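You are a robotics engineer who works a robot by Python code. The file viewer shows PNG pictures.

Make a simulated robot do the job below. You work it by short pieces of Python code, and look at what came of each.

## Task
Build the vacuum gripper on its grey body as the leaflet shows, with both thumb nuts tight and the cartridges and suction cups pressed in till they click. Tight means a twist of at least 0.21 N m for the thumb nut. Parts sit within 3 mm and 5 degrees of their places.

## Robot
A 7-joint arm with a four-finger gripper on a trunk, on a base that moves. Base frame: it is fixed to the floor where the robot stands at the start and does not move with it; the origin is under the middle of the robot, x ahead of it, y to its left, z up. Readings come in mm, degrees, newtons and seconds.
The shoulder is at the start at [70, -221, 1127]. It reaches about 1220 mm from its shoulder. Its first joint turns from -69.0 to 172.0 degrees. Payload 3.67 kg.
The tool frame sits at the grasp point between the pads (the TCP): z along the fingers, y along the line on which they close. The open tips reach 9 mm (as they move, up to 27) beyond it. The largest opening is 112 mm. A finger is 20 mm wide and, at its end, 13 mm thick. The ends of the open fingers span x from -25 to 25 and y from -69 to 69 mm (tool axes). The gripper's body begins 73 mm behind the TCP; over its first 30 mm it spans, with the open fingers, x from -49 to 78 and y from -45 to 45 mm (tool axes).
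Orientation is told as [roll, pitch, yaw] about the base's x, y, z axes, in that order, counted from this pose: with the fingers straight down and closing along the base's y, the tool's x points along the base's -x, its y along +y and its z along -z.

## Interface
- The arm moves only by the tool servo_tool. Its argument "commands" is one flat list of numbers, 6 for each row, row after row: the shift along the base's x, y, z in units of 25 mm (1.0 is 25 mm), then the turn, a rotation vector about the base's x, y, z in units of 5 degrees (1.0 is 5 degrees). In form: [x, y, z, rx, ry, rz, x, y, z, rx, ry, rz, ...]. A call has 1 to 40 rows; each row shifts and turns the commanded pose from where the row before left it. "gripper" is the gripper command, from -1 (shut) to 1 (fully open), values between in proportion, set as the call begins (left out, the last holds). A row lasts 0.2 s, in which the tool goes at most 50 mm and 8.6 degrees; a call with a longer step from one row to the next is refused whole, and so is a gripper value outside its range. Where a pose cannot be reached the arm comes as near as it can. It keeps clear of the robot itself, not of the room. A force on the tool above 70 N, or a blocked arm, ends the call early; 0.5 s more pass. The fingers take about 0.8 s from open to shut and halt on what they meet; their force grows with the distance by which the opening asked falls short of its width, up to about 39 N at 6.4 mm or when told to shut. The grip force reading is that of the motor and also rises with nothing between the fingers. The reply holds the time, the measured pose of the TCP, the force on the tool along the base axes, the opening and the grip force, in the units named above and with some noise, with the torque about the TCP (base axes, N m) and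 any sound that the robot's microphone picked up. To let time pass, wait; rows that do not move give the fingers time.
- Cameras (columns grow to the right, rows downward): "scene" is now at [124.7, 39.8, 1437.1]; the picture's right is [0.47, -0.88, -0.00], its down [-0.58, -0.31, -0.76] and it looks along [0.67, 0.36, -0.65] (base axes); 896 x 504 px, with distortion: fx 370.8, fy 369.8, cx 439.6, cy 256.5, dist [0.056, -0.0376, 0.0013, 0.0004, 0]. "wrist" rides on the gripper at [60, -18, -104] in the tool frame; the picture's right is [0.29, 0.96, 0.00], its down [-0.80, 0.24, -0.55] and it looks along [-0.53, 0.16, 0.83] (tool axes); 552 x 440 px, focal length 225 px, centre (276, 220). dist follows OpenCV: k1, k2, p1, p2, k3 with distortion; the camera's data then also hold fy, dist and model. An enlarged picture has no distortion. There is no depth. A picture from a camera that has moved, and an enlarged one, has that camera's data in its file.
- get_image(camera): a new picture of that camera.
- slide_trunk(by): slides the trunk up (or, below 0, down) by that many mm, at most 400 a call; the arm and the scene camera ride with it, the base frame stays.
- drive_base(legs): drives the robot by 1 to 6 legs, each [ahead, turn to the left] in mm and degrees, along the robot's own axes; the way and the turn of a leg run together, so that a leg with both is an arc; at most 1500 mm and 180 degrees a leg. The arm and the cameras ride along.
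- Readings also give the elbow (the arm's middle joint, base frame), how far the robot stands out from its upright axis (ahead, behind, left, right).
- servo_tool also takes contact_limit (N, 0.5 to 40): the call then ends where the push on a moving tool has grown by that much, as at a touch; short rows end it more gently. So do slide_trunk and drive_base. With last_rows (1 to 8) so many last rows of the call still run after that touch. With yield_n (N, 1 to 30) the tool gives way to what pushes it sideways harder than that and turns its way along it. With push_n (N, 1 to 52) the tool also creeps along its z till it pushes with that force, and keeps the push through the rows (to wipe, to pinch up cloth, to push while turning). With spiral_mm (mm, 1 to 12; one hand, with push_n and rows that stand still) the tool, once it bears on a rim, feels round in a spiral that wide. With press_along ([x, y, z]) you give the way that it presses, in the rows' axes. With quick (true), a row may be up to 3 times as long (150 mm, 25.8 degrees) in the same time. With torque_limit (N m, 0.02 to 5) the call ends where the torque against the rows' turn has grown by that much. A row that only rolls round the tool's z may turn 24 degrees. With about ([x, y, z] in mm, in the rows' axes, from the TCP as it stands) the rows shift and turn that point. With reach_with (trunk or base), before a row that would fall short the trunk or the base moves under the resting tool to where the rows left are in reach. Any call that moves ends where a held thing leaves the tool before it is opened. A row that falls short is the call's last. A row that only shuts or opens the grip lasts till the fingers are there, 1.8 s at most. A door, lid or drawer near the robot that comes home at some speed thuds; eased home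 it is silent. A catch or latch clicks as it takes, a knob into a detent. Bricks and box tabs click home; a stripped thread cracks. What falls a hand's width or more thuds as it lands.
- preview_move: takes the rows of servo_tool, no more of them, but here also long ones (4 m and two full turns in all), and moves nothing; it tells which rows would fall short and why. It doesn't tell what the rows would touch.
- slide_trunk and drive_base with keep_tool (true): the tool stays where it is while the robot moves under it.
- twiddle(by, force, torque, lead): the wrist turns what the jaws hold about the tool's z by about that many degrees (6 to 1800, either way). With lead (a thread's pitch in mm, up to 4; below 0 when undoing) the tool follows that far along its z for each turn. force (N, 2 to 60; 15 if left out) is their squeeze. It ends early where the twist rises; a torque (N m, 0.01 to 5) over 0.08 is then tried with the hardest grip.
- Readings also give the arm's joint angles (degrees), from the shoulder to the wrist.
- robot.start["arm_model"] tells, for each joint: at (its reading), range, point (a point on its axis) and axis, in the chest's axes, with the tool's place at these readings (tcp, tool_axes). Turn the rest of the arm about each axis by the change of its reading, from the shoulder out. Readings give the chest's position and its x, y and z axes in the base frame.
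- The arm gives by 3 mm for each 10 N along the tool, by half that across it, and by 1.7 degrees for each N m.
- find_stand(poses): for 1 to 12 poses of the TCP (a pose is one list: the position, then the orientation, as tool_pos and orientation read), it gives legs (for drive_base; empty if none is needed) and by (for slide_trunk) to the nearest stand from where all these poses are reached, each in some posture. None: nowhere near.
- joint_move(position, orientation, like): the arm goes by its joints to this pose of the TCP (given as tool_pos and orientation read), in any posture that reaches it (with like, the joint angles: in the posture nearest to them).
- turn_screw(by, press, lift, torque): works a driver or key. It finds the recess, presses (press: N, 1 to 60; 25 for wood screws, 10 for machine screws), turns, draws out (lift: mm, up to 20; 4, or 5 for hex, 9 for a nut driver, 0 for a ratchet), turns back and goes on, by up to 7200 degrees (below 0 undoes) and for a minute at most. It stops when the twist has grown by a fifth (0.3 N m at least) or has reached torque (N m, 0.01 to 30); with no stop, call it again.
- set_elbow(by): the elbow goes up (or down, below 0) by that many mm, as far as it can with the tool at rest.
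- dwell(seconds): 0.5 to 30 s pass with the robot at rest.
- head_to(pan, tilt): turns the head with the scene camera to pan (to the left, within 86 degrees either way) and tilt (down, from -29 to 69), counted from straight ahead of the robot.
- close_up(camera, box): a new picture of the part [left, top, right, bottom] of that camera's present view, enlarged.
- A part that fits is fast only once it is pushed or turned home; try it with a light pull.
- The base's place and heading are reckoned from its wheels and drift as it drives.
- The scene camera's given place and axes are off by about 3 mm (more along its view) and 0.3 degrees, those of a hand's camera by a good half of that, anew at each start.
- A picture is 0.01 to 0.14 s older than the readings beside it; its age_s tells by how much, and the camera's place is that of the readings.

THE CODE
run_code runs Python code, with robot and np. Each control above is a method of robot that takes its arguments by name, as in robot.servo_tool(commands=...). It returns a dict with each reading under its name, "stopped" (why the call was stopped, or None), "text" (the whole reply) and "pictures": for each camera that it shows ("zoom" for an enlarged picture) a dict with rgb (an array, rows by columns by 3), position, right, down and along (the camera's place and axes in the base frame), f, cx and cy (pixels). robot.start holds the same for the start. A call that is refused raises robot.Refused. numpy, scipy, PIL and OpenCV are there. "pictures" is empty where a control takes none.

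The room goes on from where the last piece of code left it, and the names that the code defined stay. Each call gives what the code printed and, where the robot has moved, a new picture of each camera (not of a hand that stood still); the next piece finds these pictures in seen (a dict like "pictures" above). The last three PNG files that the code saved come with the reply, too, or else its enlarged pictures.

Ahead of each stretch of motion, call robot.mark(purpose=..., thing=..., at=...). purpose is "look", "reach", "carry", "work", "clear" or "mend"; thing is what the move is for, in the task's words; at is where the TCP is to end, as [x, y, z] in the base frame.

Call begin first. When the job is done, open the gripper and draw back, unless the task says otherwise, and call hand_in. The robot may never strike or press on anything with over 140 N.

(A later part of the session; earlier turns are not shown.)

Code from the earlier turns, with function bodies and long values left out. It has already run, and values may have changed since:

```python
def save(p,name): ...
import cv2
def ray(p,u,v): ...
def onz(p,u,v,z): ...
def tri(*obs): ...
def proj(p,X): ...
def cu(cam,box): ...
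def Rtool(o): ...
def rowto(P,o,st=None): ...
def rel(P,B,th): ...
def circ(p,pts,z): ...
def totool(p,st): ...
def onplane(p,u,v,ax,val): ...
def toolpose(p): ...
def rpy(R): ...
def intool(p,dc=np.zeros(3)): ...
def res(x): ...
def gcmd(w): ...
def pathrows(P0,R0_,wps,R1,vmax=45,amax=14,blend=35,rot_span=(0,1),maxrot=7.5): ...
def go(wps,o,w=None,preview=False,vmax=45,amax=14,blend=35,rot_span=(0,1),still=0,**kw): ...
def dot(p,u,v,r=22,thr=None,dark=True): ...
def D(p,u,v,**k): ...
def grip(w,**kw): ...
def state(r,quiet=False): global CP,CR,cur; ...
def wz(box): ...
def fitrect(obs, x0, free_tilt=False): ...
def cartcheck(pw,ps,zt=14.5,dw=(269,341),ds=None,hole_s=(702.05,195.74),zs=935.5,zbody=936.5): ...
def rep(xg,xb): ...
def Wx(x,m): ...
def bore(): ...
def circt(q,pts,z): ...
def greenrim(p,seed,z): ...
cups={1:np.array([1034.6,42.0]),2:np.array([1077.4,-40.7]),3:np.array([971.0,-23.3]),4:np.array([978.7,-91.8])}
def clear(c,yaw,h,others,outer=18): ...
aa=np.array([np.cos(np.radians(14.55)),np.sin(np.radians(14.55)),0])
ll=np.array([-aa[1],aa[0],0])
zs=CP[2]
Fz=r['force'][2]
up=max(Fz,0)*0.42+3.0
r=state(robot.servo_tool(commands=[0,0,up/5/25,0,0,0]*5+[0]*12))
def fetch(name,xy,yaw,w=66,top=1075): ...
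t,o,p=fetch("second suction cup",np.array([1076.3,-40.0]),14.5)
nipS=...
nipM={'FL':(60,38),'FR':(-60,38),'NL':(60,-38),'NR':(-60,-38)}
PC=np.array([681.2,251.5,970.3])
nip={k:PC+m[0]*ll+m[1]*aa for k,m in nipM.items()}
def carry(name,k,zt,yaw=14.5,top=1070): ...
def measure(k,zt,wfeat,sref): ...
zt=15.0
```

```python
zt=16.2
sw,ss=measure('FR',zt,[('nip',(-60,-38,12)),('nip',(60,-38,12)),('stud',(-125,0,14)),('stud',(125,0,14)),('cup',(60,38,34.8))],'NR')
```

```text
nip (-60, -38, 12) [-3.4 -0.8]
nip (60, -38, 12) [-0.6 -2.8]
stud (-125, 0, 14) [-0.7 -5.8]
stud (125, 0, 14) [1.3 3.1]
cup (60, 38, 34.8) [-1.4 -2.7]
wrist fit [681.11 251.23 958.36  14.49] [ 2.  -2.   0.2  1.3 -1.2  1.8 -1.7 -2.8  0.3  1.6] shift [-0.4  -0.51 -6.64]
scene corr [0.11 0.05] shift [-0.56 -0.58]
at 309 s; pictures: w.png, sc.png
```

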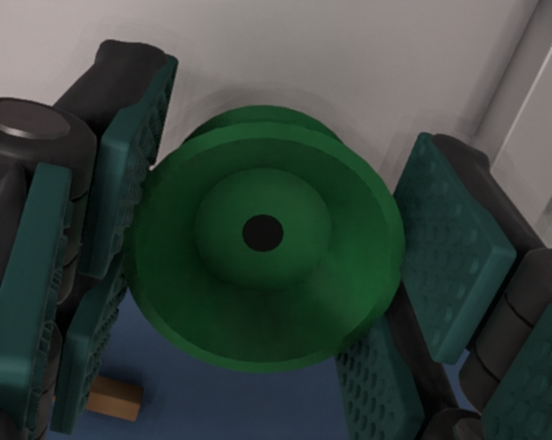

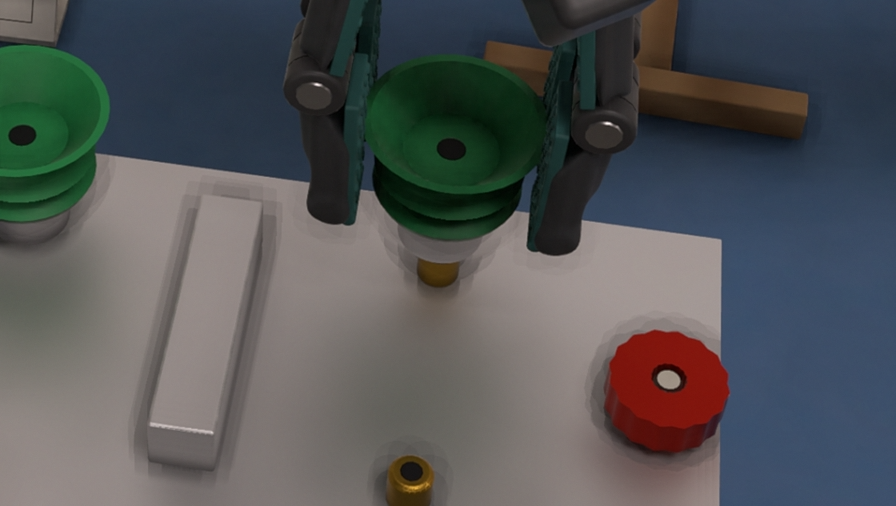

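```python
def seat(name,sh,drop=24):
    robot.mark(purpose="work",thing=name,at=[float(CP[0]+sh[0]),float(CP[1]+sh[1]),1010])
    rows=[sh[0]/25,sh[1]/25,-2/25,0,0,0]+[0,0,-2/25,0,0,0]*int(drop/2-1)
    r=state(robot.servo_tool(commands=[float(v) for v in rows],contact_limit=6))
    if CP[2]>1015.5: print('NOT ON');return False
    r=state(robot.servo_tool(commands=[0,0,-2/25,0,0,0]*4,contact_limit=20))
    zs=CP[2];up=max(r['force'][2],0)*0.42+2.5
    r=state(robot.servo_tool(commands=[0,0,up/5/25,0,0,0]*5+[0]*12));print('z',zs,CP[2])
    return r['force'][2]<-2 and CP[2]<1012
ok=seat("press second suction cup on its nipple",(-0.45,-0.55));print(ok)
C6=cu('scene',[440,245,530,315])
```

```text
stop: stopped in row 5: the force on the tool changed by as much as was asked; the commanded pose now lies on the row's line, as far along as the tool got | t 310.1 | tcp [ 732.33  204.19 1020.02] [ 0.45 -0.19 14.64] (d [-0.46 -1.78  0.35] ) | F [0.1, -0.3, 1.3] T [-0.05, -0.02, 0.04] | w 46.3 38.1 | q [119.8, 41.0, 74.3, 132.0, 109.6, 78.5, -84.1]
   >> ["joints allow a turn about the tool's z of: [300.0, -90.0]", "stopped in row 5: the force on the tool changed by as much as was asked; the commanded pose now lies on the row's line, as far along as the tool got"]
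NOT ON
False
at 310 s; pictures: scene, wrist, 351_zoom.png
```

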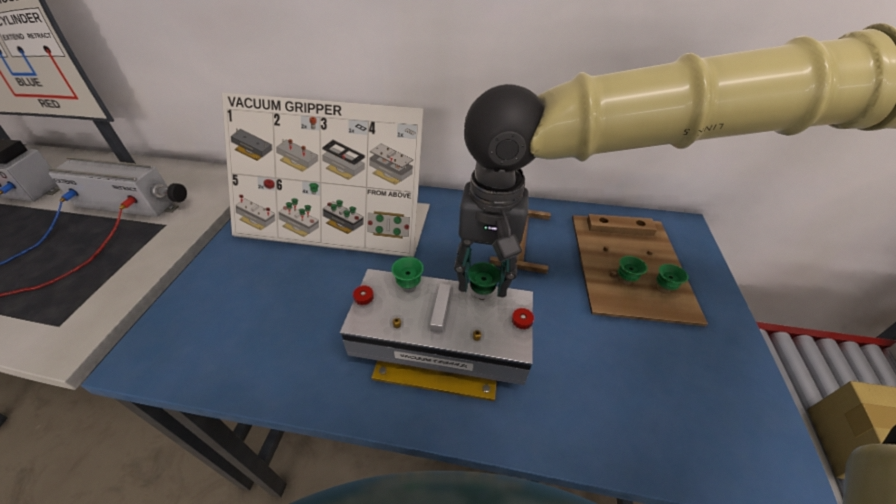

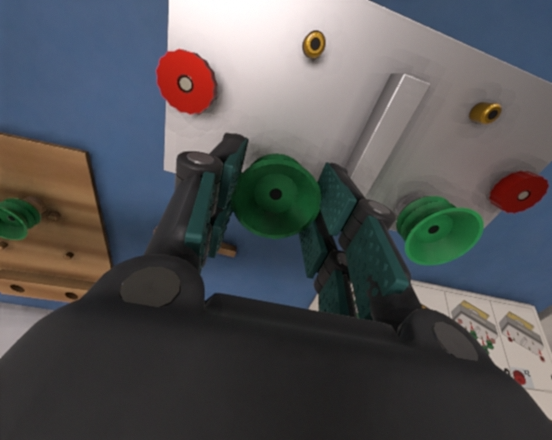

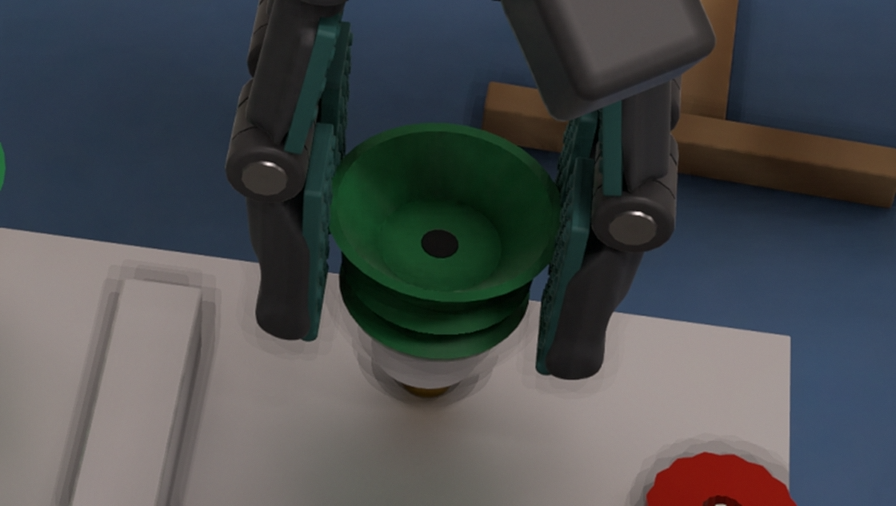

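```python
sw,ss=measure('FR',zt,[('nip',(-60,-38,12)),('nip',(60,-38,12)),('stud',(-125,0,14)),('stud',(125,0,14)),('cup',(60,38,34.8))],'NR')
```

```text
nip (-60, -38, 12) [10.4 -9.2]
nip (60, -38, 12) [ 16.6 -10.4]
stud (-125, 0, 14) [  7.5 -10.2]
stud (125, 0, 14) [15.8 -0.4]
cup (60, 38, 34.8) [11.4 -6.4]
wrist fit [679.91 251.93 958.7   14.58] [ 1.1 -1.7 -0.5  1.9 -0.6  1.  -1.1 -3.4  0.9  2.2] shift [ 0.25 -0.41  0.48]
scene corr [0.08 0.13] shift [ 0.09 -0.64]
at 310 s; pictures: w.png, sc.png
```

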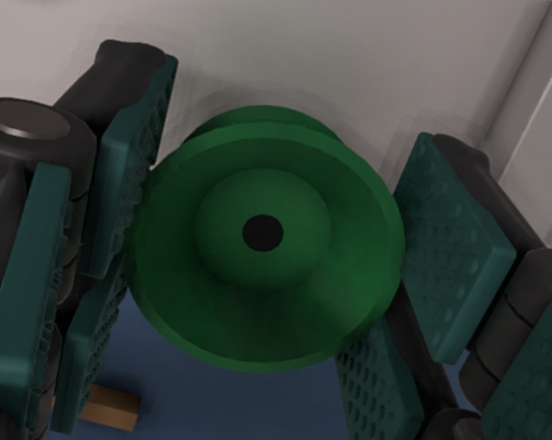

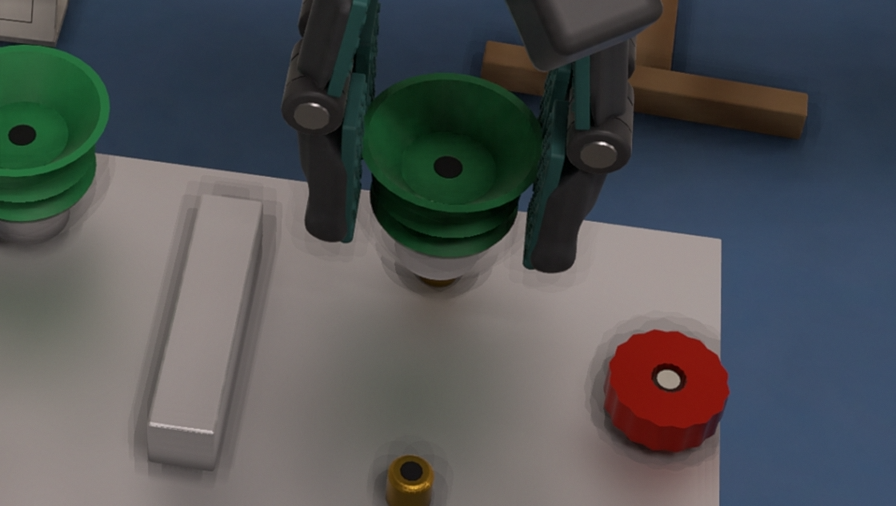

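```python
def seat(name,sh,drop=24,first=-2):
    robot.mark(purpose="work",thing=name,at=[float(CP[0]+sh[0]),float(CP[1]+sh[1]),1010])
    rows=[sh[0]/25,sh[1]/25,first/25,0,0,0]+[0,0,-2/25,0,0,0]*int(drop/2-1)
    r=state(robot.servo_tool(commands=[float(v) for v in rows],contact_limit=6))
    if CP[2]>1015.5: print('NOT ON');return False
    r=state(robot.servo_tool(commands=[0,0,-2/25,0,0,0]*4,contact_limit=20))
    zs=CP[2];up=max(r['force'][2],0)*0.42+2.5
    r=state(robot.servo_tool(commands=[0,0,up/5/25,0,0,0]*5+[0]*12));print('z',zs,CP[2])
    return r['force'][2]<-2 and CP[2]<1012
ok=seat("press second suction cup on its nipple",(0.1,-0.9),drop=18,first=0);print(ok)
C6=cu('scene',[440,245,530,315])
```

```text
stop: stopped in row 4: the force on the tool changed by as much as was asked; the commanded pose now lies on the row's line, as far along as the tool got | t 311.4 | tcp [ 733.62  203.12 1018.76] [ 0.47 -0.08 14.6 ] (d [0.35 0.16 0.09] ) | F [-0.4, -0.2, -0.3] T [-0.02, 0.07, -0.01] | w 46.3 38.6 | q [119.8, 41.2, 74.2, 132.1, 109.5, 78.4, -84.2]
   >> ["joints allow a turn about the tool's z of: [300.0, -90.0]", "stopped in row 4: the force on the tool changed by as much as was asked; the commanded pose now lies on the row's line, as far along as the tool got"]
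NOT ON
False
at 311 s; pictures: scene, wrist, 373_zoom.png
```

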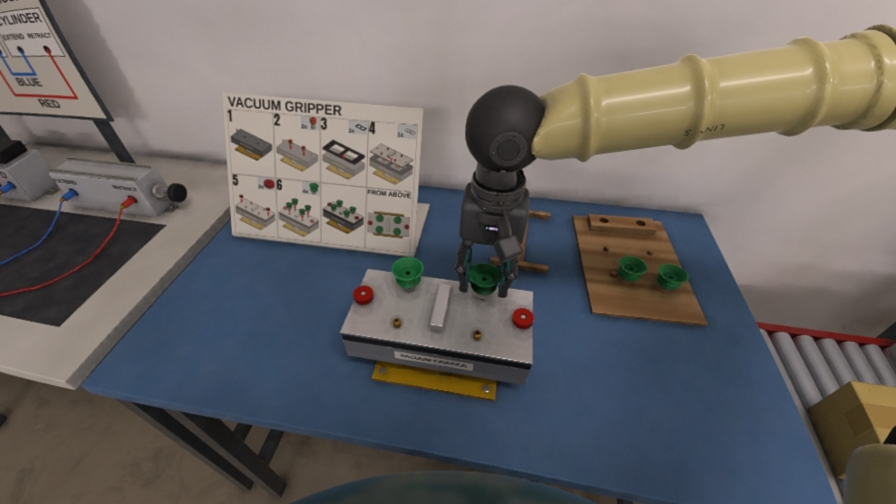

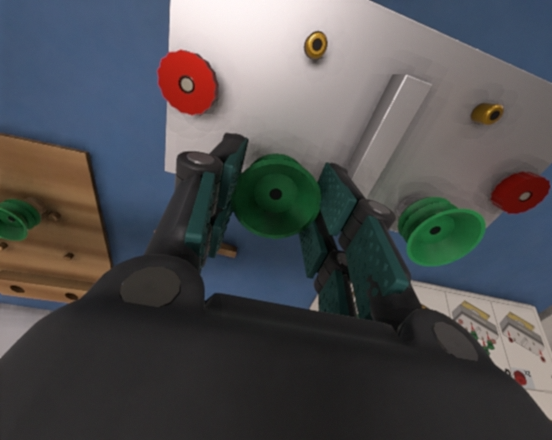

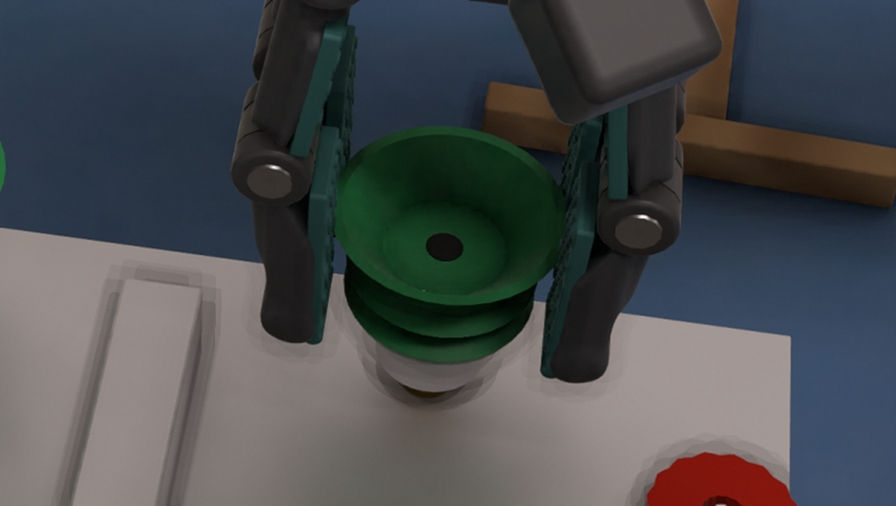

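```python
sw,ss=measure('FR',zt,[('nip',(-60,-38,12)),('nip',(60,-38,12)),('stud',(-125,0,14)),('stud',(125,0,14)),('cup',(60,38,34.8))],'NR')
C9=cu('scene',[466,280,500,306]);save(C9,'c9.png')
print(proj(C9,np.r_[nipS['FR'],957.4]))
for z in (957.4,968.5):
  for ang in (100,145,190,235,280): print(z,ang,proj(C9,np.r_[nipS['FR']+(6 if z<960 else 12)*np.array([np.cos(np.radians(ang)),np.sin(np.radians(ang))]),z]))
```

```text
nip (-60, -38, 12) [ 5.8 -9.1]
nip (60, -38, 12) [0.5 2.3]
stud (-125, 0, 14) [ 4.1 -5.3]
stud (125, 0, 14) [3.7 3.9]
cup (60, 38, 34.8) [ 4.7 -4.2]
wrist fit [680.77 251.71 958.3   14.37] [ 0.5  3.1  3.  -2.2 -0.3 -1.6 -1.7 -2.5 -2.1  2.9] shift [-0.27  0.26  1.35]
scene corr [0.16 0.06] shift [-0.56  0.26]
[431.43 312.46]
957.4 100 [379.56 302.18]
957.4 145 [388.12 333.47]
957.4 190 [422.3  352.64]
957.4 235 [461.94 348.18]
957.4 280 [483.48 322.78]
968.5 100 [334.36 229.75]
968.5 145 [351.28 292.59]
968.5 190 [420.79 331.45]
968.5 235 [501.64 322.39]
968.5 280 [545.   271.06]
at 311 s; pictures: w.png, sc.png, c9.png
```

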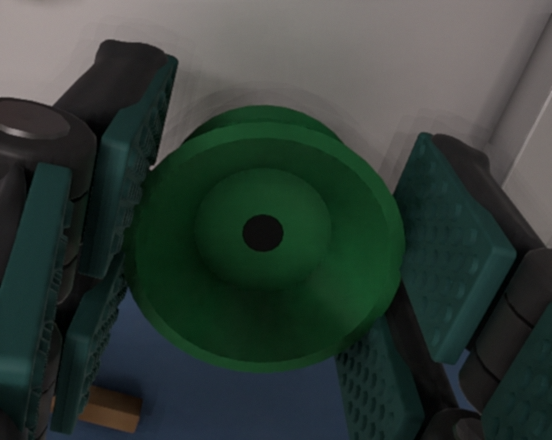

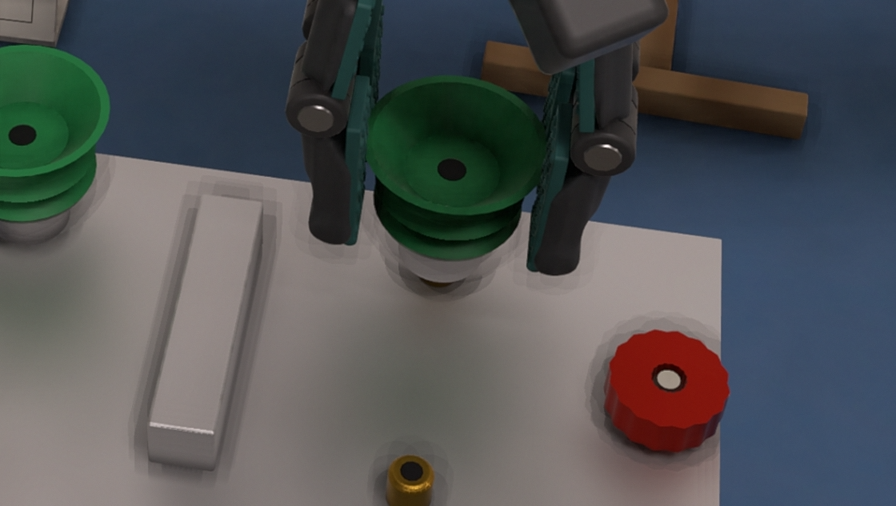

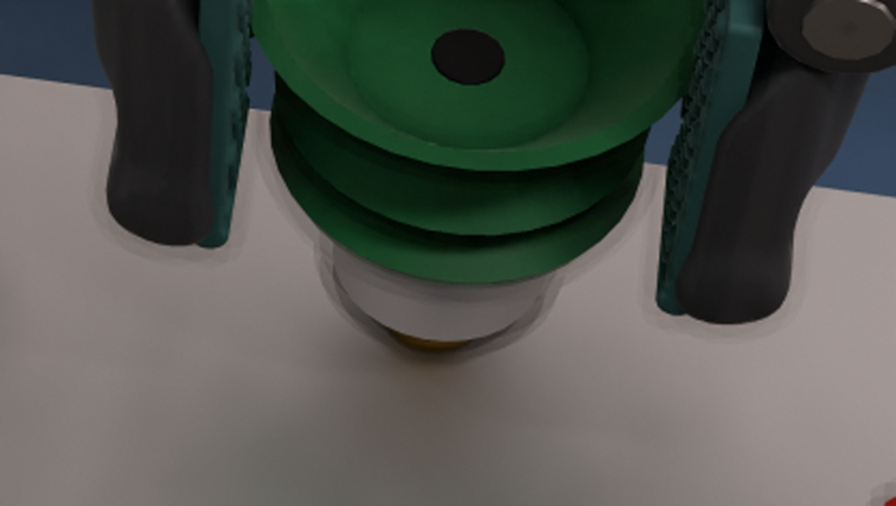

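```python
r=state(robot.servo_tool(commands=[0.]*6*3,push_n=18,spiral_mm=2))
C6=cu('scene',[440,245,530,315])
```

```text
stop: stopped in row 3: it sank and bears again, or is held from two sides; the commanded pose is now the measured one | t 314.4 | tcp [ 732.97  203.24 1009.45] [ 0.06 -0.27 14.51] (d [-0.55 -1.29 -0.5 ] ) | F [-3.2, -0.2, 0.4] T [-0.01, 0.12, -0.04] | w 46.3 38.4 | q [119.5, 40.7, 73.4, 132.3, 108.5, 78.0, -83.5]
   >> ['mean force: [-1.03, -1.0, 5.87]', "joints allow a turn about the tool's z of: [300.0, -90.0]", 'the tool went since the first touch: [-0.5, 0.1, -0.8]', 'heard: snap', 'stopped in row 3: it sank and bears again, or is held from two sides; the commanded pose is now the measured one']
at 314 s; pictures: scene, wrist, 396_zoom.png
```

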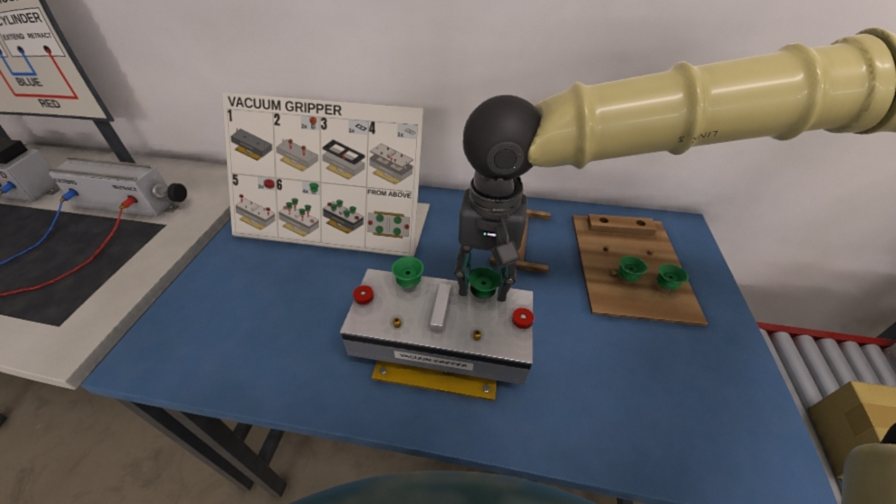

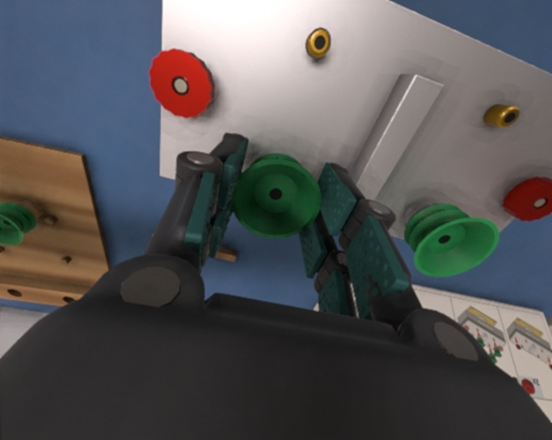

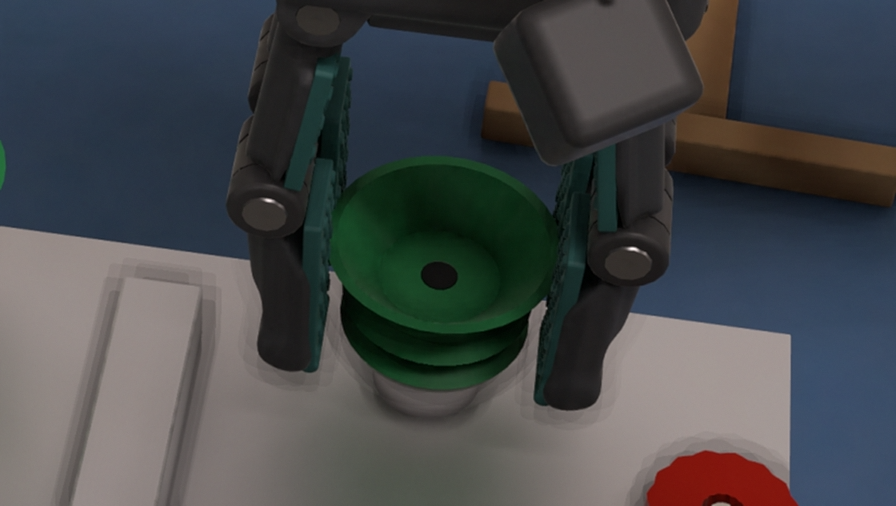

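```python
r=state(robot.servo_tool(commands=[0,0,1/25,0,0,0]*3+[0]*12))
cups[3]=np.array([971.3,-22.8]);cups[4]=np.array([979.2,-92.2])
for yaw in range(-75,20,10): print(yaw,clear(cups[3],yaw,31,[(cups[4],25)],outer=15))
```

```text
stop: None | t 315.4 | tcp [ 732.97  203.24 1009.45] [ 0.06 -0.27 14.51] (d [-0.55 -1.28 -0.49] ) | F [-4.6, -0.9, -5.4] T [0.04, 0.06, 0.0] | w 46.3 39.1 | q [119.5, 40.7, 73.3, 132.4, 108.4, 78.0, -83.5]
   >> ['mean force: [-4.35, -0.95, -5.28]', "joints allow a turn about the tool's z of: [300.0, -90.0]"]
-75 [22.8]
-65 [16.2]
-55 [10.4]
-45 [3.7]
-35 [-3.8]
-25 [-7.9]
-15 [-6.0]
-5 [-2.6]
5 [-1.2]
15 [-1.9]
at 315 s; pictures: scene, wrist
```

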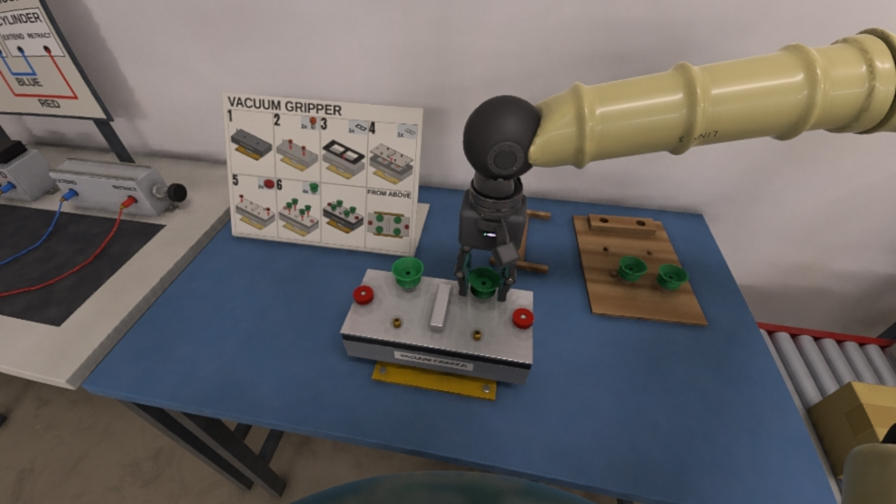

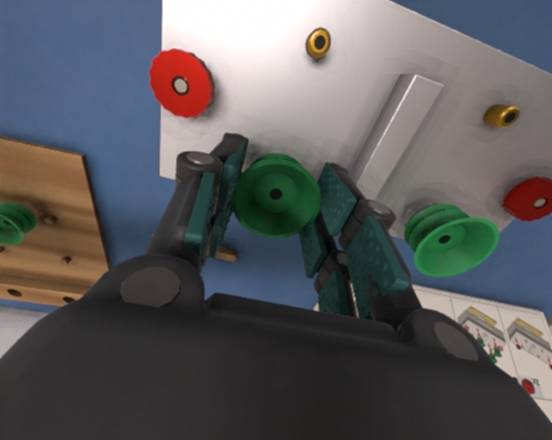

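```python
robot.mark(purpose="clear",thing="second suction cup",at=[733,203,1060])
grip(64)
def fetch(name,xy,yaw,w=64,top=1080):
    o=[0,0,yaw];off=Rtool(o)@np.array([1.0,-0.3,0])
    t=np.r_[xy,0]-off
    robot.mark(purpose="reach",thing=name,at=[float(t[0]),float(t[1]),911])
    go([[CP[0],CP[1],top],[t[0],t[1],1055],[t[0],t[1],943]],o,w=w,blend=[28,65],rot_span=(0.12,0.92))
    p=wz([190,90,370,260]);c=onz(*D(p,*proj(p,np.r_[xy,895.0]),r=24),895.0);print('cup at',c)
    assert np.linalg.norm(c[:2]-xy)<5
    t=c-off;t[2]=911
    return t,o,p
t,o,p=fetch("third suction cup",cups[3],-62)
go(t,o,vmax=14,amax=10)
grip(0)
C3=wz([205,120,355,260]);C4=cu('scene',[595,225,695,295])
```

```text
stop: None | t 316.4 | tcp [ 733.33  202.84 1009.32] [ 0.09 -0.28 14.5 ] (d [-0.46 -1.27 -0.43] ) | F [-0.1, -0.4, 0.4] T [0.02, -0.02, -0.02] | w 63.8 0.1 | q [119.5, 40.8, 73.3, 132.4, 108.4, 77.9, -83.5]
   >> ['mean force: [-0.68, 0.07, 0.29]', "joints allow a turn about the tool's z of: [300.0, -90.0]"]
stop: None | t 320.0 | tcp [973.18 -23.43 944.42] [ -0.13   0.05 -61.96] (d [-0.36 -0.74 -0.65] ) | F [0.2, 0.7, -0.1] T [0.01, 0.01, -0.01] | w 63.8 0.1 | q [120.5, 67.7, 58.7, 117.9, 98.6, 82.6, -47.1]
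   >> ["joints allow a turn about the tool's z of: [220.0, -120.0]"]
cup at [970.87 -21.98 895.  ]
stop: None | t 321.3 | tcp [971.59 -22.34 912.43] [ -0.12   0.05 -61.98] (d [-0.78 -0.51 -1.26] ) | F [-0.6, 0.2, -1.1] T [-0.01, -0.02, -0.02] | w 63.8 0.1 | q [118.5, 67.6, 57.1, 118.2, 96.5, 79.7, -46.6]
   >> ["joints allow a turn about the tool's z of: [220.0, -120.0]"]
stop: None | t 322.4 | tcp [971.33 -22.88 912.02] [ -0.08  -0.22 -62.34] (d [-1.06  0.17  0.17] ) | F [0.3, -0.6, 0.2] T [0.02, -0.02, 0.05] | w 47.4 38.8 | q [118.6, 67.5, 57.0, 118.4, 96.3, 79.9, -45.9]
   >> ['mean force: [0.16, -0.05, -0.07]', "joints allow a turn about the tool's z of: [220.0, -120.0]"]
at 322 s; pictures: scene, wrist, 405_zoom.png, 410_zoom.png, 411_zoom.png
```

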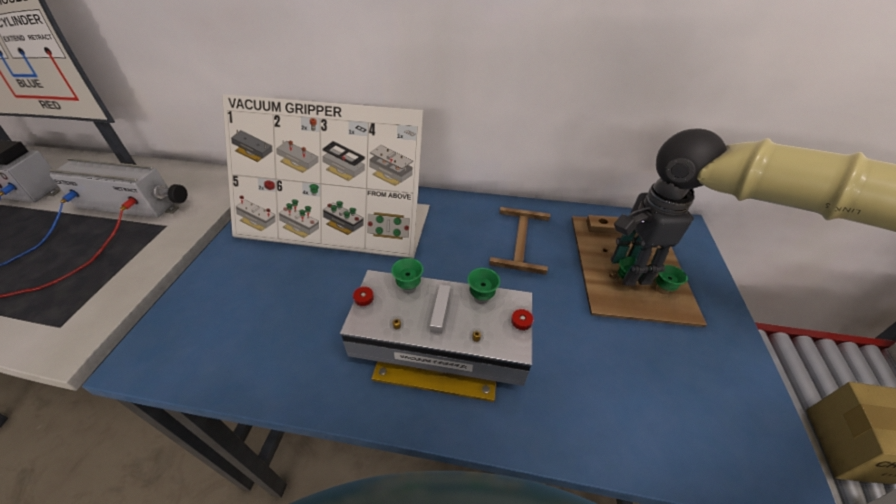

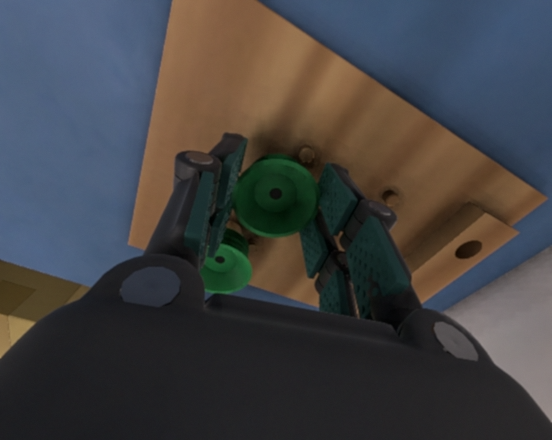

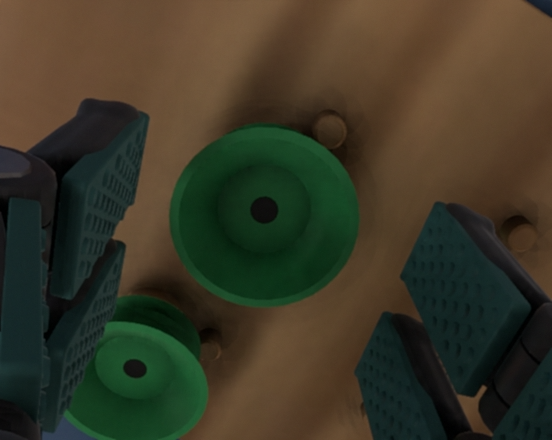

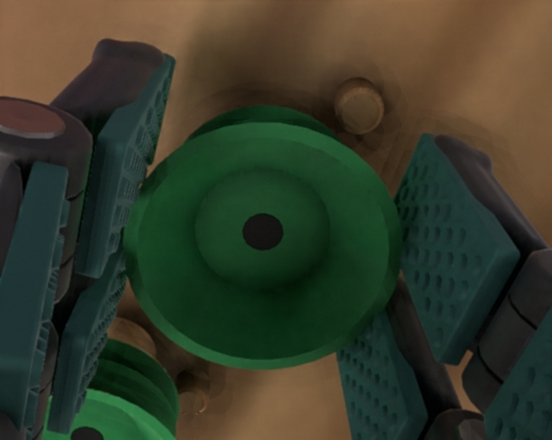

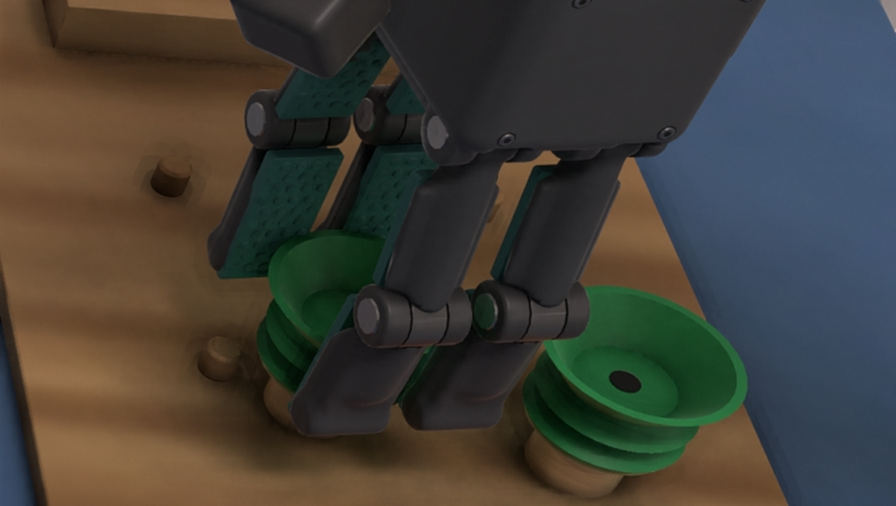

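```python
zt=17.0
carry("third suction cup to the near left nipple",'NL',zt,top=1088)
```

```text
dot in tool [ 0.9  -0.45 17.  ]
stop: None | t 326.5 | tcp [ 630.52  301.2  1027.01] [ 0.16  0.06 14.75] (d [-0.64  0.4   0.19] ) | F [-0.4, -0.5, -1.8] T [0.0, -0.01, 0.02] | w 47.4 38.6 | q [121.0, 23.9, 78.2, 129.7, 113.2, 73.6, -70.7]
   >> ["joints allow a turn about the tool's z of: [290.0, -110.0]"]
at 327 s; pictures: scene, wrist, 413_zoom.png
```

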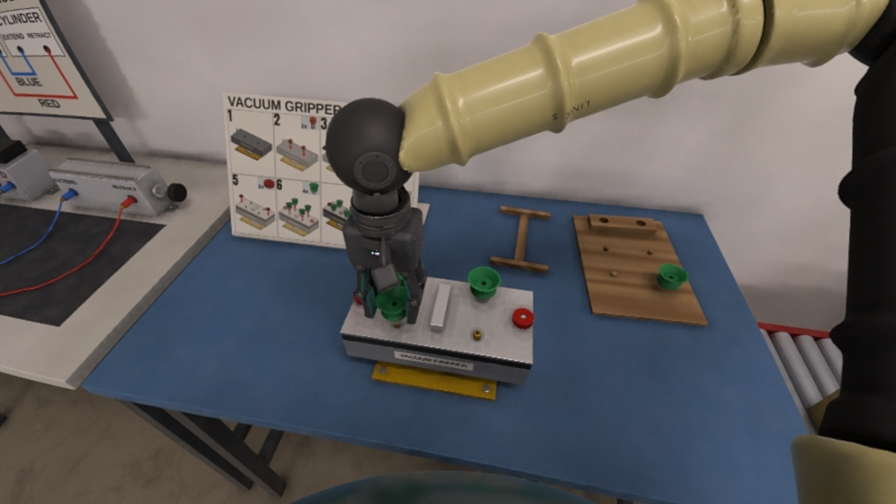

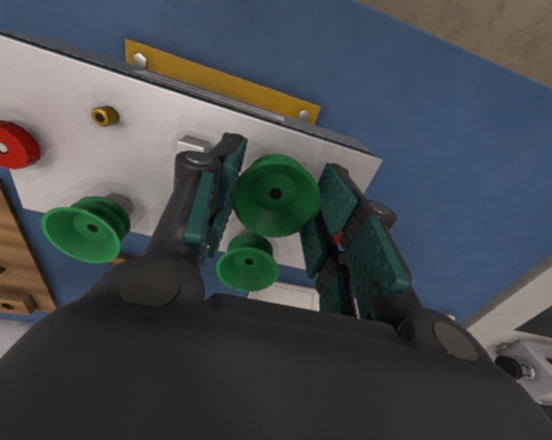

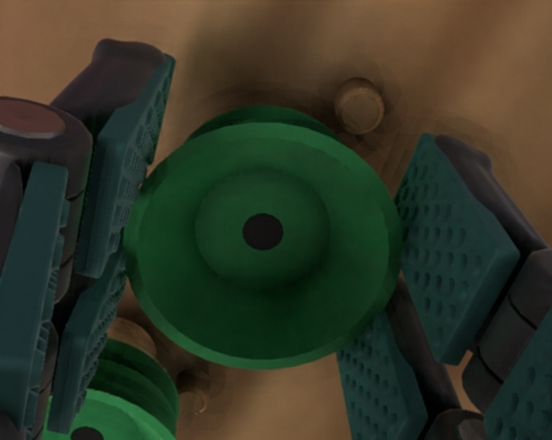

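```python
sw,ss=measure('NL',zt,[('nip',(-60,-38,12)),('cup',(-60,38,34.8)),('cup',(60,38,34.8))],None if False else 'NR') if False else (None,None)
def measure2(k,zt,wfeat,sref):
    pw=wz([205,120,355,260]);cupW=CP+CR@onplane(intool(pw),*dot(pw,263,233,r=32),2,zt);bot=cupW+CR@[0,0,33.6]
    ob=[];full=robot.get_image(camera='wrist')['pictures']['wrist']
    for kind,m in wfeat:
        X=PC+m[0]*ll+m[1]*aa+[0,0,m[2]-12];u,v=proj(full,X)
        if not(12<u<540 and 12<v<428): print('out',m);continue
        p=wz([max(u-50,0),max(v-40,0),min(u+50,552),min(v+40,440)]);q=proj(p,X)
        g=cv2.GaussianBlur(p['rgb'].max(2).astype(float),(0,0),4)
        u0,v0=int(q[0]),int(q[1]);w=g[max(v0-16,0):v0+17,max(u0-16,0):u0+17]
        j,i=np.unravel_index(w.argmin() if kind!='stud' else w.argmax(),w.shape);i+=max(u0-16,0);j+=max(v0-16,0)
        d=dot(p,i,j,r=34,thr=60 if kind=='nip' else None,dark=kind!='stud');ob.append((p,*d,m));print(kind,m,np.round(np.array(d)-q,1))
    x,f,Wp=fitrect(ob,[681,252,958,14.5]);sw=Wp((*nipM[k],12))-bot;print('wrist fit',x,f,'shift',sw)
    sc=robot.get_image(camera='scene')['pictures']['scene'];corr=np.zeros(2)
    if sref:
        u,v=proj(sc,np.r_[nipS[sref],969.4]);pr=cu('scene',[u-70,v-40,u+70,v+40])
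        corr=onz(*D(pr,*proj(pr,np.r_[nipS[sref],969.4]),r=14,thr=55),969.4)[:2]-nipS[sref]
    u,v=proj(sc,np.r_[nipS[k],990]);ps=cu('scene',[u-50,v-28,u+50,v+36])
    q=proj(ps,np.r_[nipS[k]+corr-sw[:2],cupW[2]-1.7]);cs=onz(*D(ps,*q,r=28),cupW[2]-1.7)
    print('scene corr',corr,'shift',nipS[k]+corr-cs[:2]);save(ps,'sc.png')
    return sw,nipS[k]+corr-cs[:2]
sw,ss=measure2('NL',zt,[('nip',(-60,-38,12)),('cup',(-60,38,34.8)),('cup',(60,38,34.8))],'NR')
```

```text
nip (-60, -38, 12) [-5.3 -1.2]
cup (-60, 38, 34.8) [-8.4  0.4]
cup (60, 38, 34.8) [-0.6  1.4]
wrist fit [680.98 251.23 959.09  14.47] [-0.6 -1.   1.7  0.4 -1.   0.8] shift [-0.51 -0.79 -5.31]
scene corr [0.01 0.  ] shift [-0.64 -0.29]
at 327 s; pictures: sc.png
```

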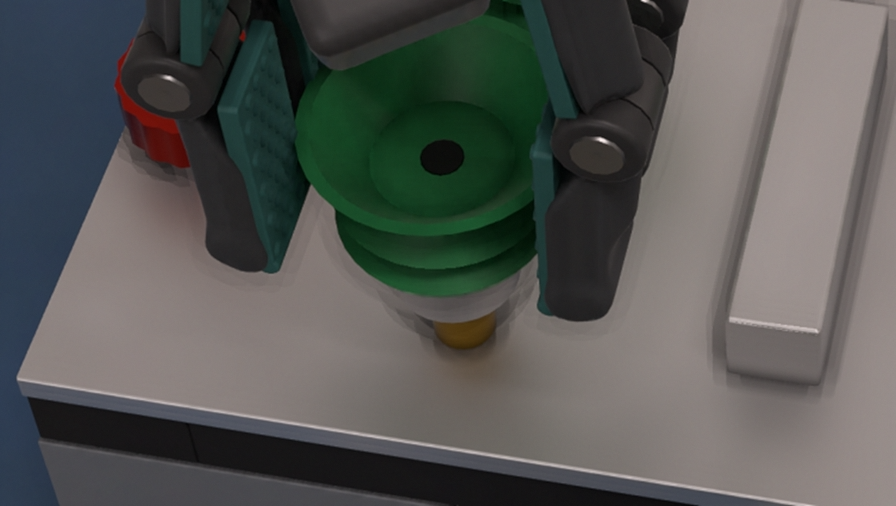

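```python
def seat2(name,sh,down):
    robot.mark(purpose="work",thing=name,at=[float(CP[0]+sh[0]),float(CP[1]+sh[1]),1010])
    state(robot.servo_tool(commands=[float(sh[0]/25),float(sh[1]/25),-down/2/25,0,0,0,0,0,-down/2/25,0,0,0],contact_limit=6))
    r=state(robot.servo_tool(commands=[0.]*18,push_n=18,spiral_mm=2.5))
    if 'snap' not in r['text'] or CP[2]>1013: print('NOT ON');return False
    zs=CP[2];up=max(r['force'][2],0)*0.4+3
    r=state(robot.servo_tool(commands=[0,0,up/3/25,0,0,0]*3+[0]*12));print('z',zs,CP[2])
    return r['force'][2]<-2 and CP[2]<zs+1.8
ok=seat2("press third suction cup on its nipple",(-0.6,-0.55),4.0);print(ok)
C6=cu('scene',[350,275,450,345])
```

```text
stop: None | t 327.2 | tcp [ 629.5   299.91 1023.67] [ 0.18  0.16 14.61] (d [2.   0.59 0.85] ) | F [0.9, 0.5, -0.8] T [0.0, -0.02, 0.0] | w 47.4 38.1 | q [120.8, 23.8, 78.0, 130.0, 112.9, 73.3, -70.4]
   >> ["joints allow a turn about the tool's z of: [290.0, -110.0]"]
stop: stopped in row 3: it sank and bears again, or is held from two sides; the commanded pose is now the measured one | t 329.6 | tcp [ 629.27  299.7  1010.93] [-0.09  0.25 14.65] (d [-0.94 -0.   -1.46] ) | F [-0.3, 1.0, -0.5] T [0.05, -0.01, -0.01] | w 47.4 37.8 | q [120.1, 23.4, 77.1, 130.1, 111.9, 72.8, -70.1]
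   >> ['mean force: [-0.52, 0.08, 4.27]', "joints allow a turn about the tool's z of: [290.0, -110.0]", 'the tool went since the first touch: [-0.4, 0.4, -0.8]', 'heard: snap', 'stopped in row 3: it sank and bears again, or is held from two sides; the commanded pose is now the measured one']
stop: None | t 330.7 | tcp [ 629.14  301.14 1014.5 ] [-0.34  0.35 14.69] (d [-1.29  0.13 -2.  ] ) | F [-0.1, -0.8, -0.9] T [-0.13, 0.01, -0.02] | w 47.4 38.2 | q [120.3, 23.2, 77.2, 129.9, 112.3, 73.0, -70.2]
   >> ['mean force: [0.48, -2.0, -1.62]', "joints allow a turn about the tool's z of: [290.0, -110.0]", 'heard: pop']
z 1010.9286362781723 1014.5003136364144
False
at 331 s; pictures: scene, wrist, 431_zoom.png
```

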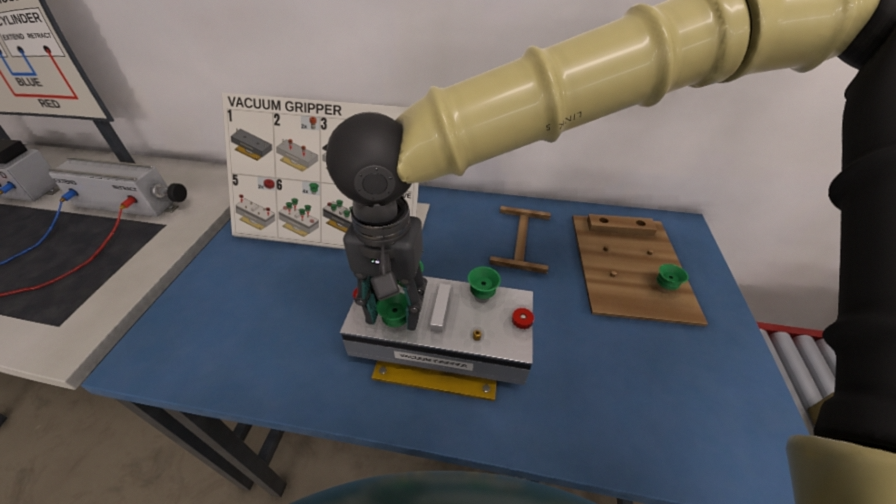

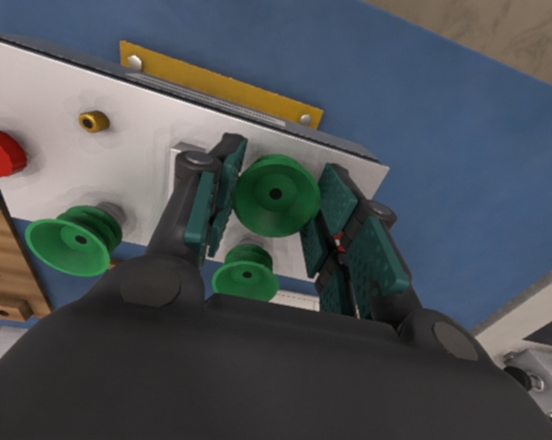

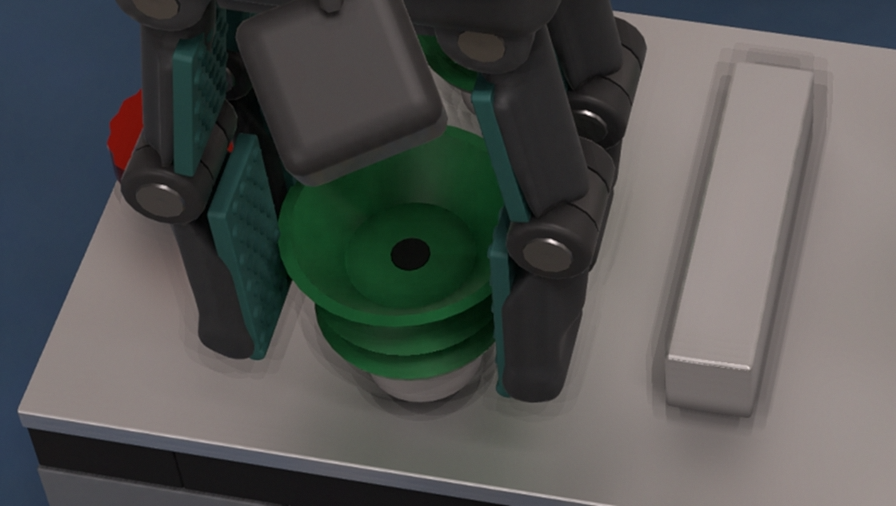

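```python
robot.mark(purpose="mend",thing="third suction cup, freed by the check pull",at=[629.4,300.4,1010])
state(robot.servo_tool(commands=[0,0,3/25,0,0,0]*3))
sw,ss=measure2('NL',zt,[('nip',(-60,-38,12)),('cup',(-60,38,34.8)),('cup',(60,38,34.8))],'NR')
```

```text
stop: None | t 332.1 | tcp [ 629.91  301.63 1022.61] [-0.22  0.3  14.73] (d [0.99 0.15 1.38] ) | F [0.2, 0.8, 0.5] T [0.0, 0.01, 0.02] | w 47.4 38.1 | q [120.7, 23.5, 77.8, 129.6, 113.2, 73.5, -70.6]
   >> ["joints allow a turn about the tool's z of: [290.0, -110.0]"]
nip (-60, -38, 12) [-8.1  0. ]
cup (-60, 38, 34.8) [-6.4  3.5]
cup (60, 38, 34.8) [-0.6  3.9]
wrist fit [681.   251.33 959.4   14.62] [ 0.1 -0.2  0.   0.3 -0.1 -0.1] shift [ 0.05 -0.91 -0.61]
scene corr [-0.02  0.13] shift [ 0.4 -0.4]
at 332 s; pictures: scene, wrist, sc.png
```

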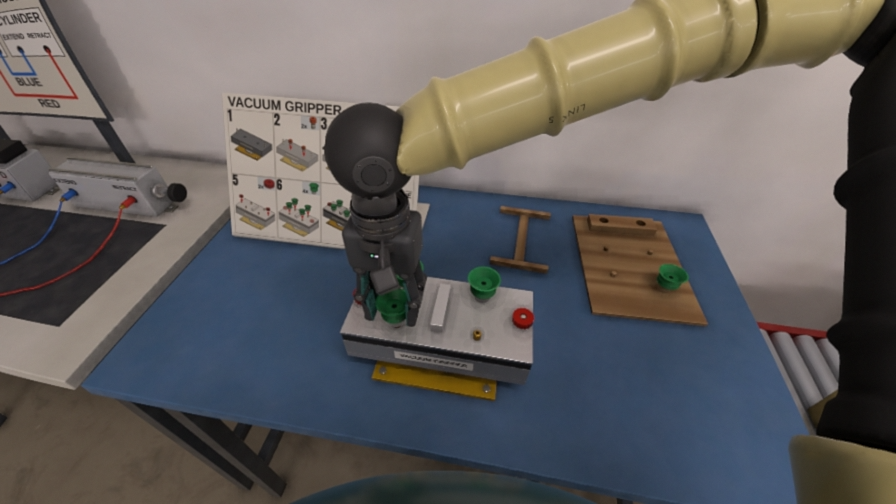

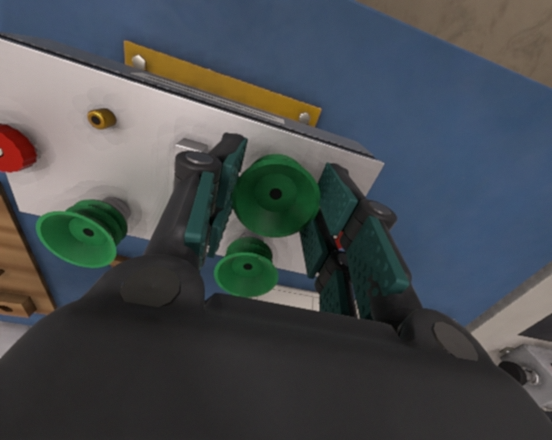

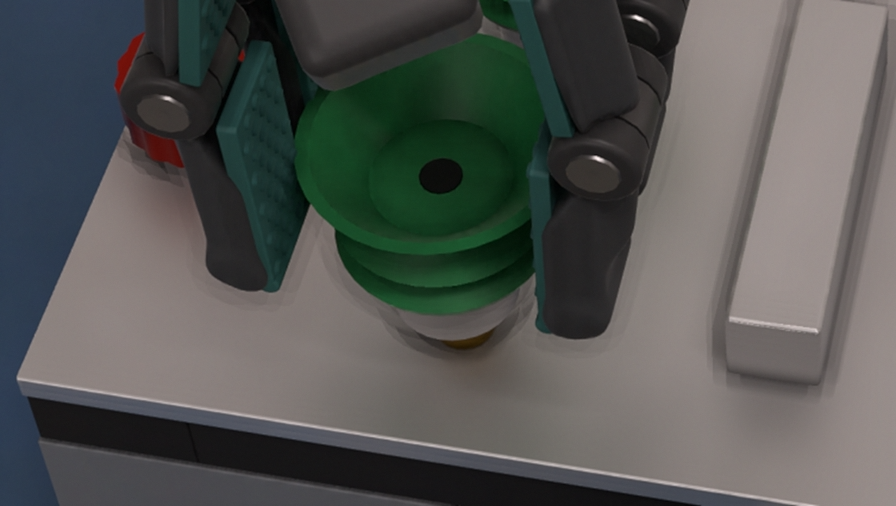

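```python
robot.mark(purpose="work",thing="press third suction cup on its nipple",at=[629.9,300.9,1010])
state(robot.servo_tool(commands=[0.15/25,-0.65/25,-1/25,0,0,0],contact_limit=6))
r=state(robot.servo_tool(commands=[0.]*18,push_n=24,spiral_mm=2.5))
C6=cu('scene',[350,275,450,345])
```

```text
stop: None | t 332.7 | tcp [ 629.32  299.83 1021.54] [-0.14  0.29 14.76] (d [ 1.36 -0.26 -0.68] ) | F [-0.2, 0.1, -0.3] T [-0.02, -0.01, -0.02] | w 47.4 38.5 | q [120.7, 23.6, 77.7, 129.8, 113.1, 73.4, -70.5]
   >> ["joints allow a turn about the tool's z of: [290.0, -110.0]"]
stop: stopped in row 3: it sank and bears again, or is held from two sides; the commanded pose is now the measured one | t 335.8 | tcp [ 628.2   300.1  1011.58] [-0.19  0.29 14.76] (d [ 0.4  -0.41  0.04] ) | F [-3.0, 1.2, 0.4] T [0.03, -0.02, -0.03] | w 47.4 38.7 | q [120.2, 23.4, 77.0, 130.1, 112.0, 72.7, -70.1]
   >> ['mean force: [-0.42, 0.8, 5.72]', "joints allow a turn about the tool's z of: [290.0, -110.0]", 'the tool went since the first touch: [-0.3, 0.2, -0.8]', 'heard: snap', 'stopped in row 3: it sank and bears again, or is held from two sides; the commanded pose is now the measured one']
at 336 s; pictures: scene, wrist, 448_zoom.png
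```

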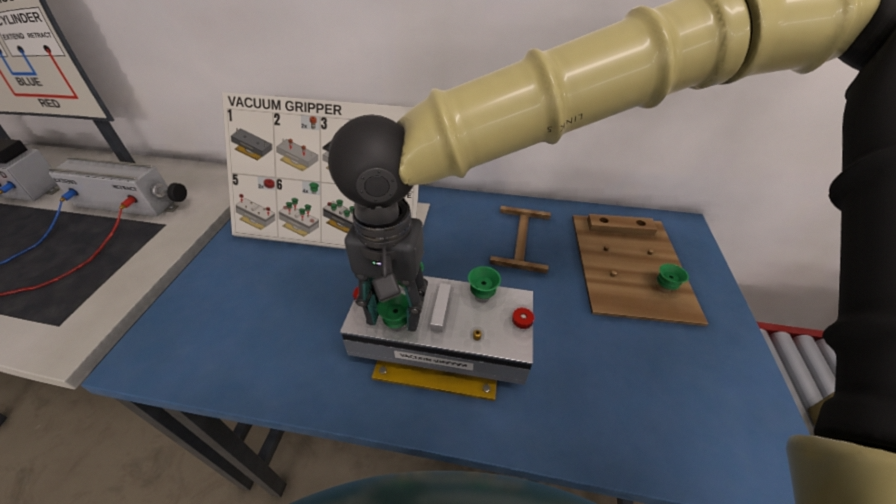

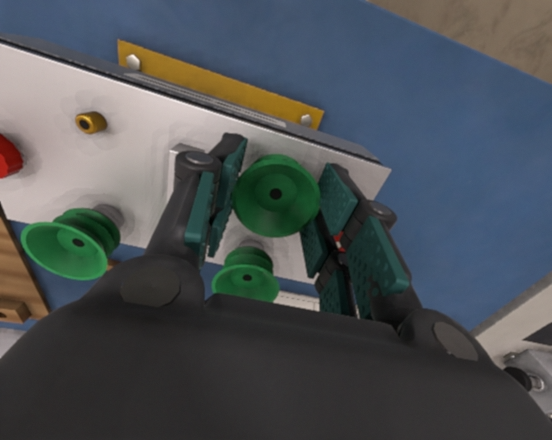

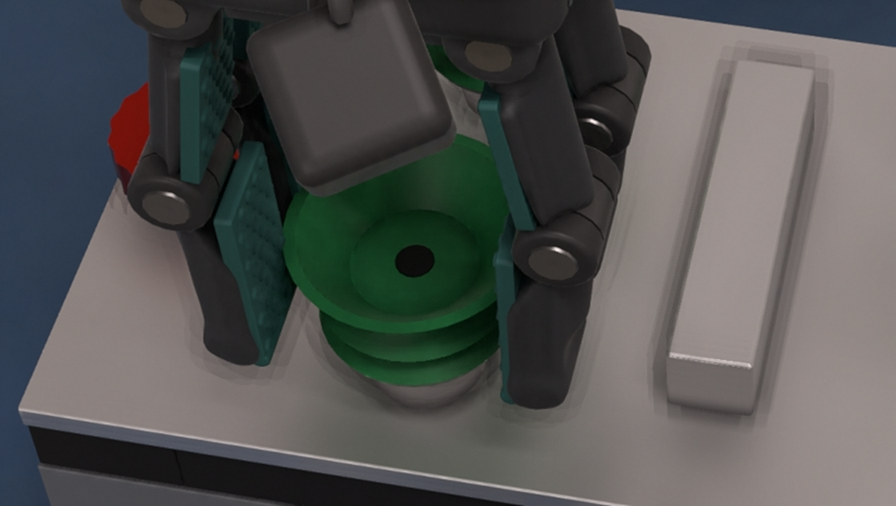

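```python
r=state(robot.servo_tool(commands=[0,0,0.6/25,0,0,0]*3+[0]*12))
C6=cu('scene',[350,275,450,345])
```

```text
stop: None | t 336.9 | tcp [ 628.75  300.53 1011.38] [-0.25  0.33 14.73] (d [-0.7  -1.06  0.44] ) | F [-3.0, -2.6, -2.5] T [0.02, -0.01, 0.03] | w 47.4 38.6 | q [120.1, 23.3, 76.9, 130.0, 112.0, 72.8, -70.2]
   >> ['mean force: [-2.86, -3.32, -2.33]', "joints allow a turn about the tool's z of: [290.0, -110.0]"]
at 337 s; pictures: scene, wrist, 452_zoom.png
```

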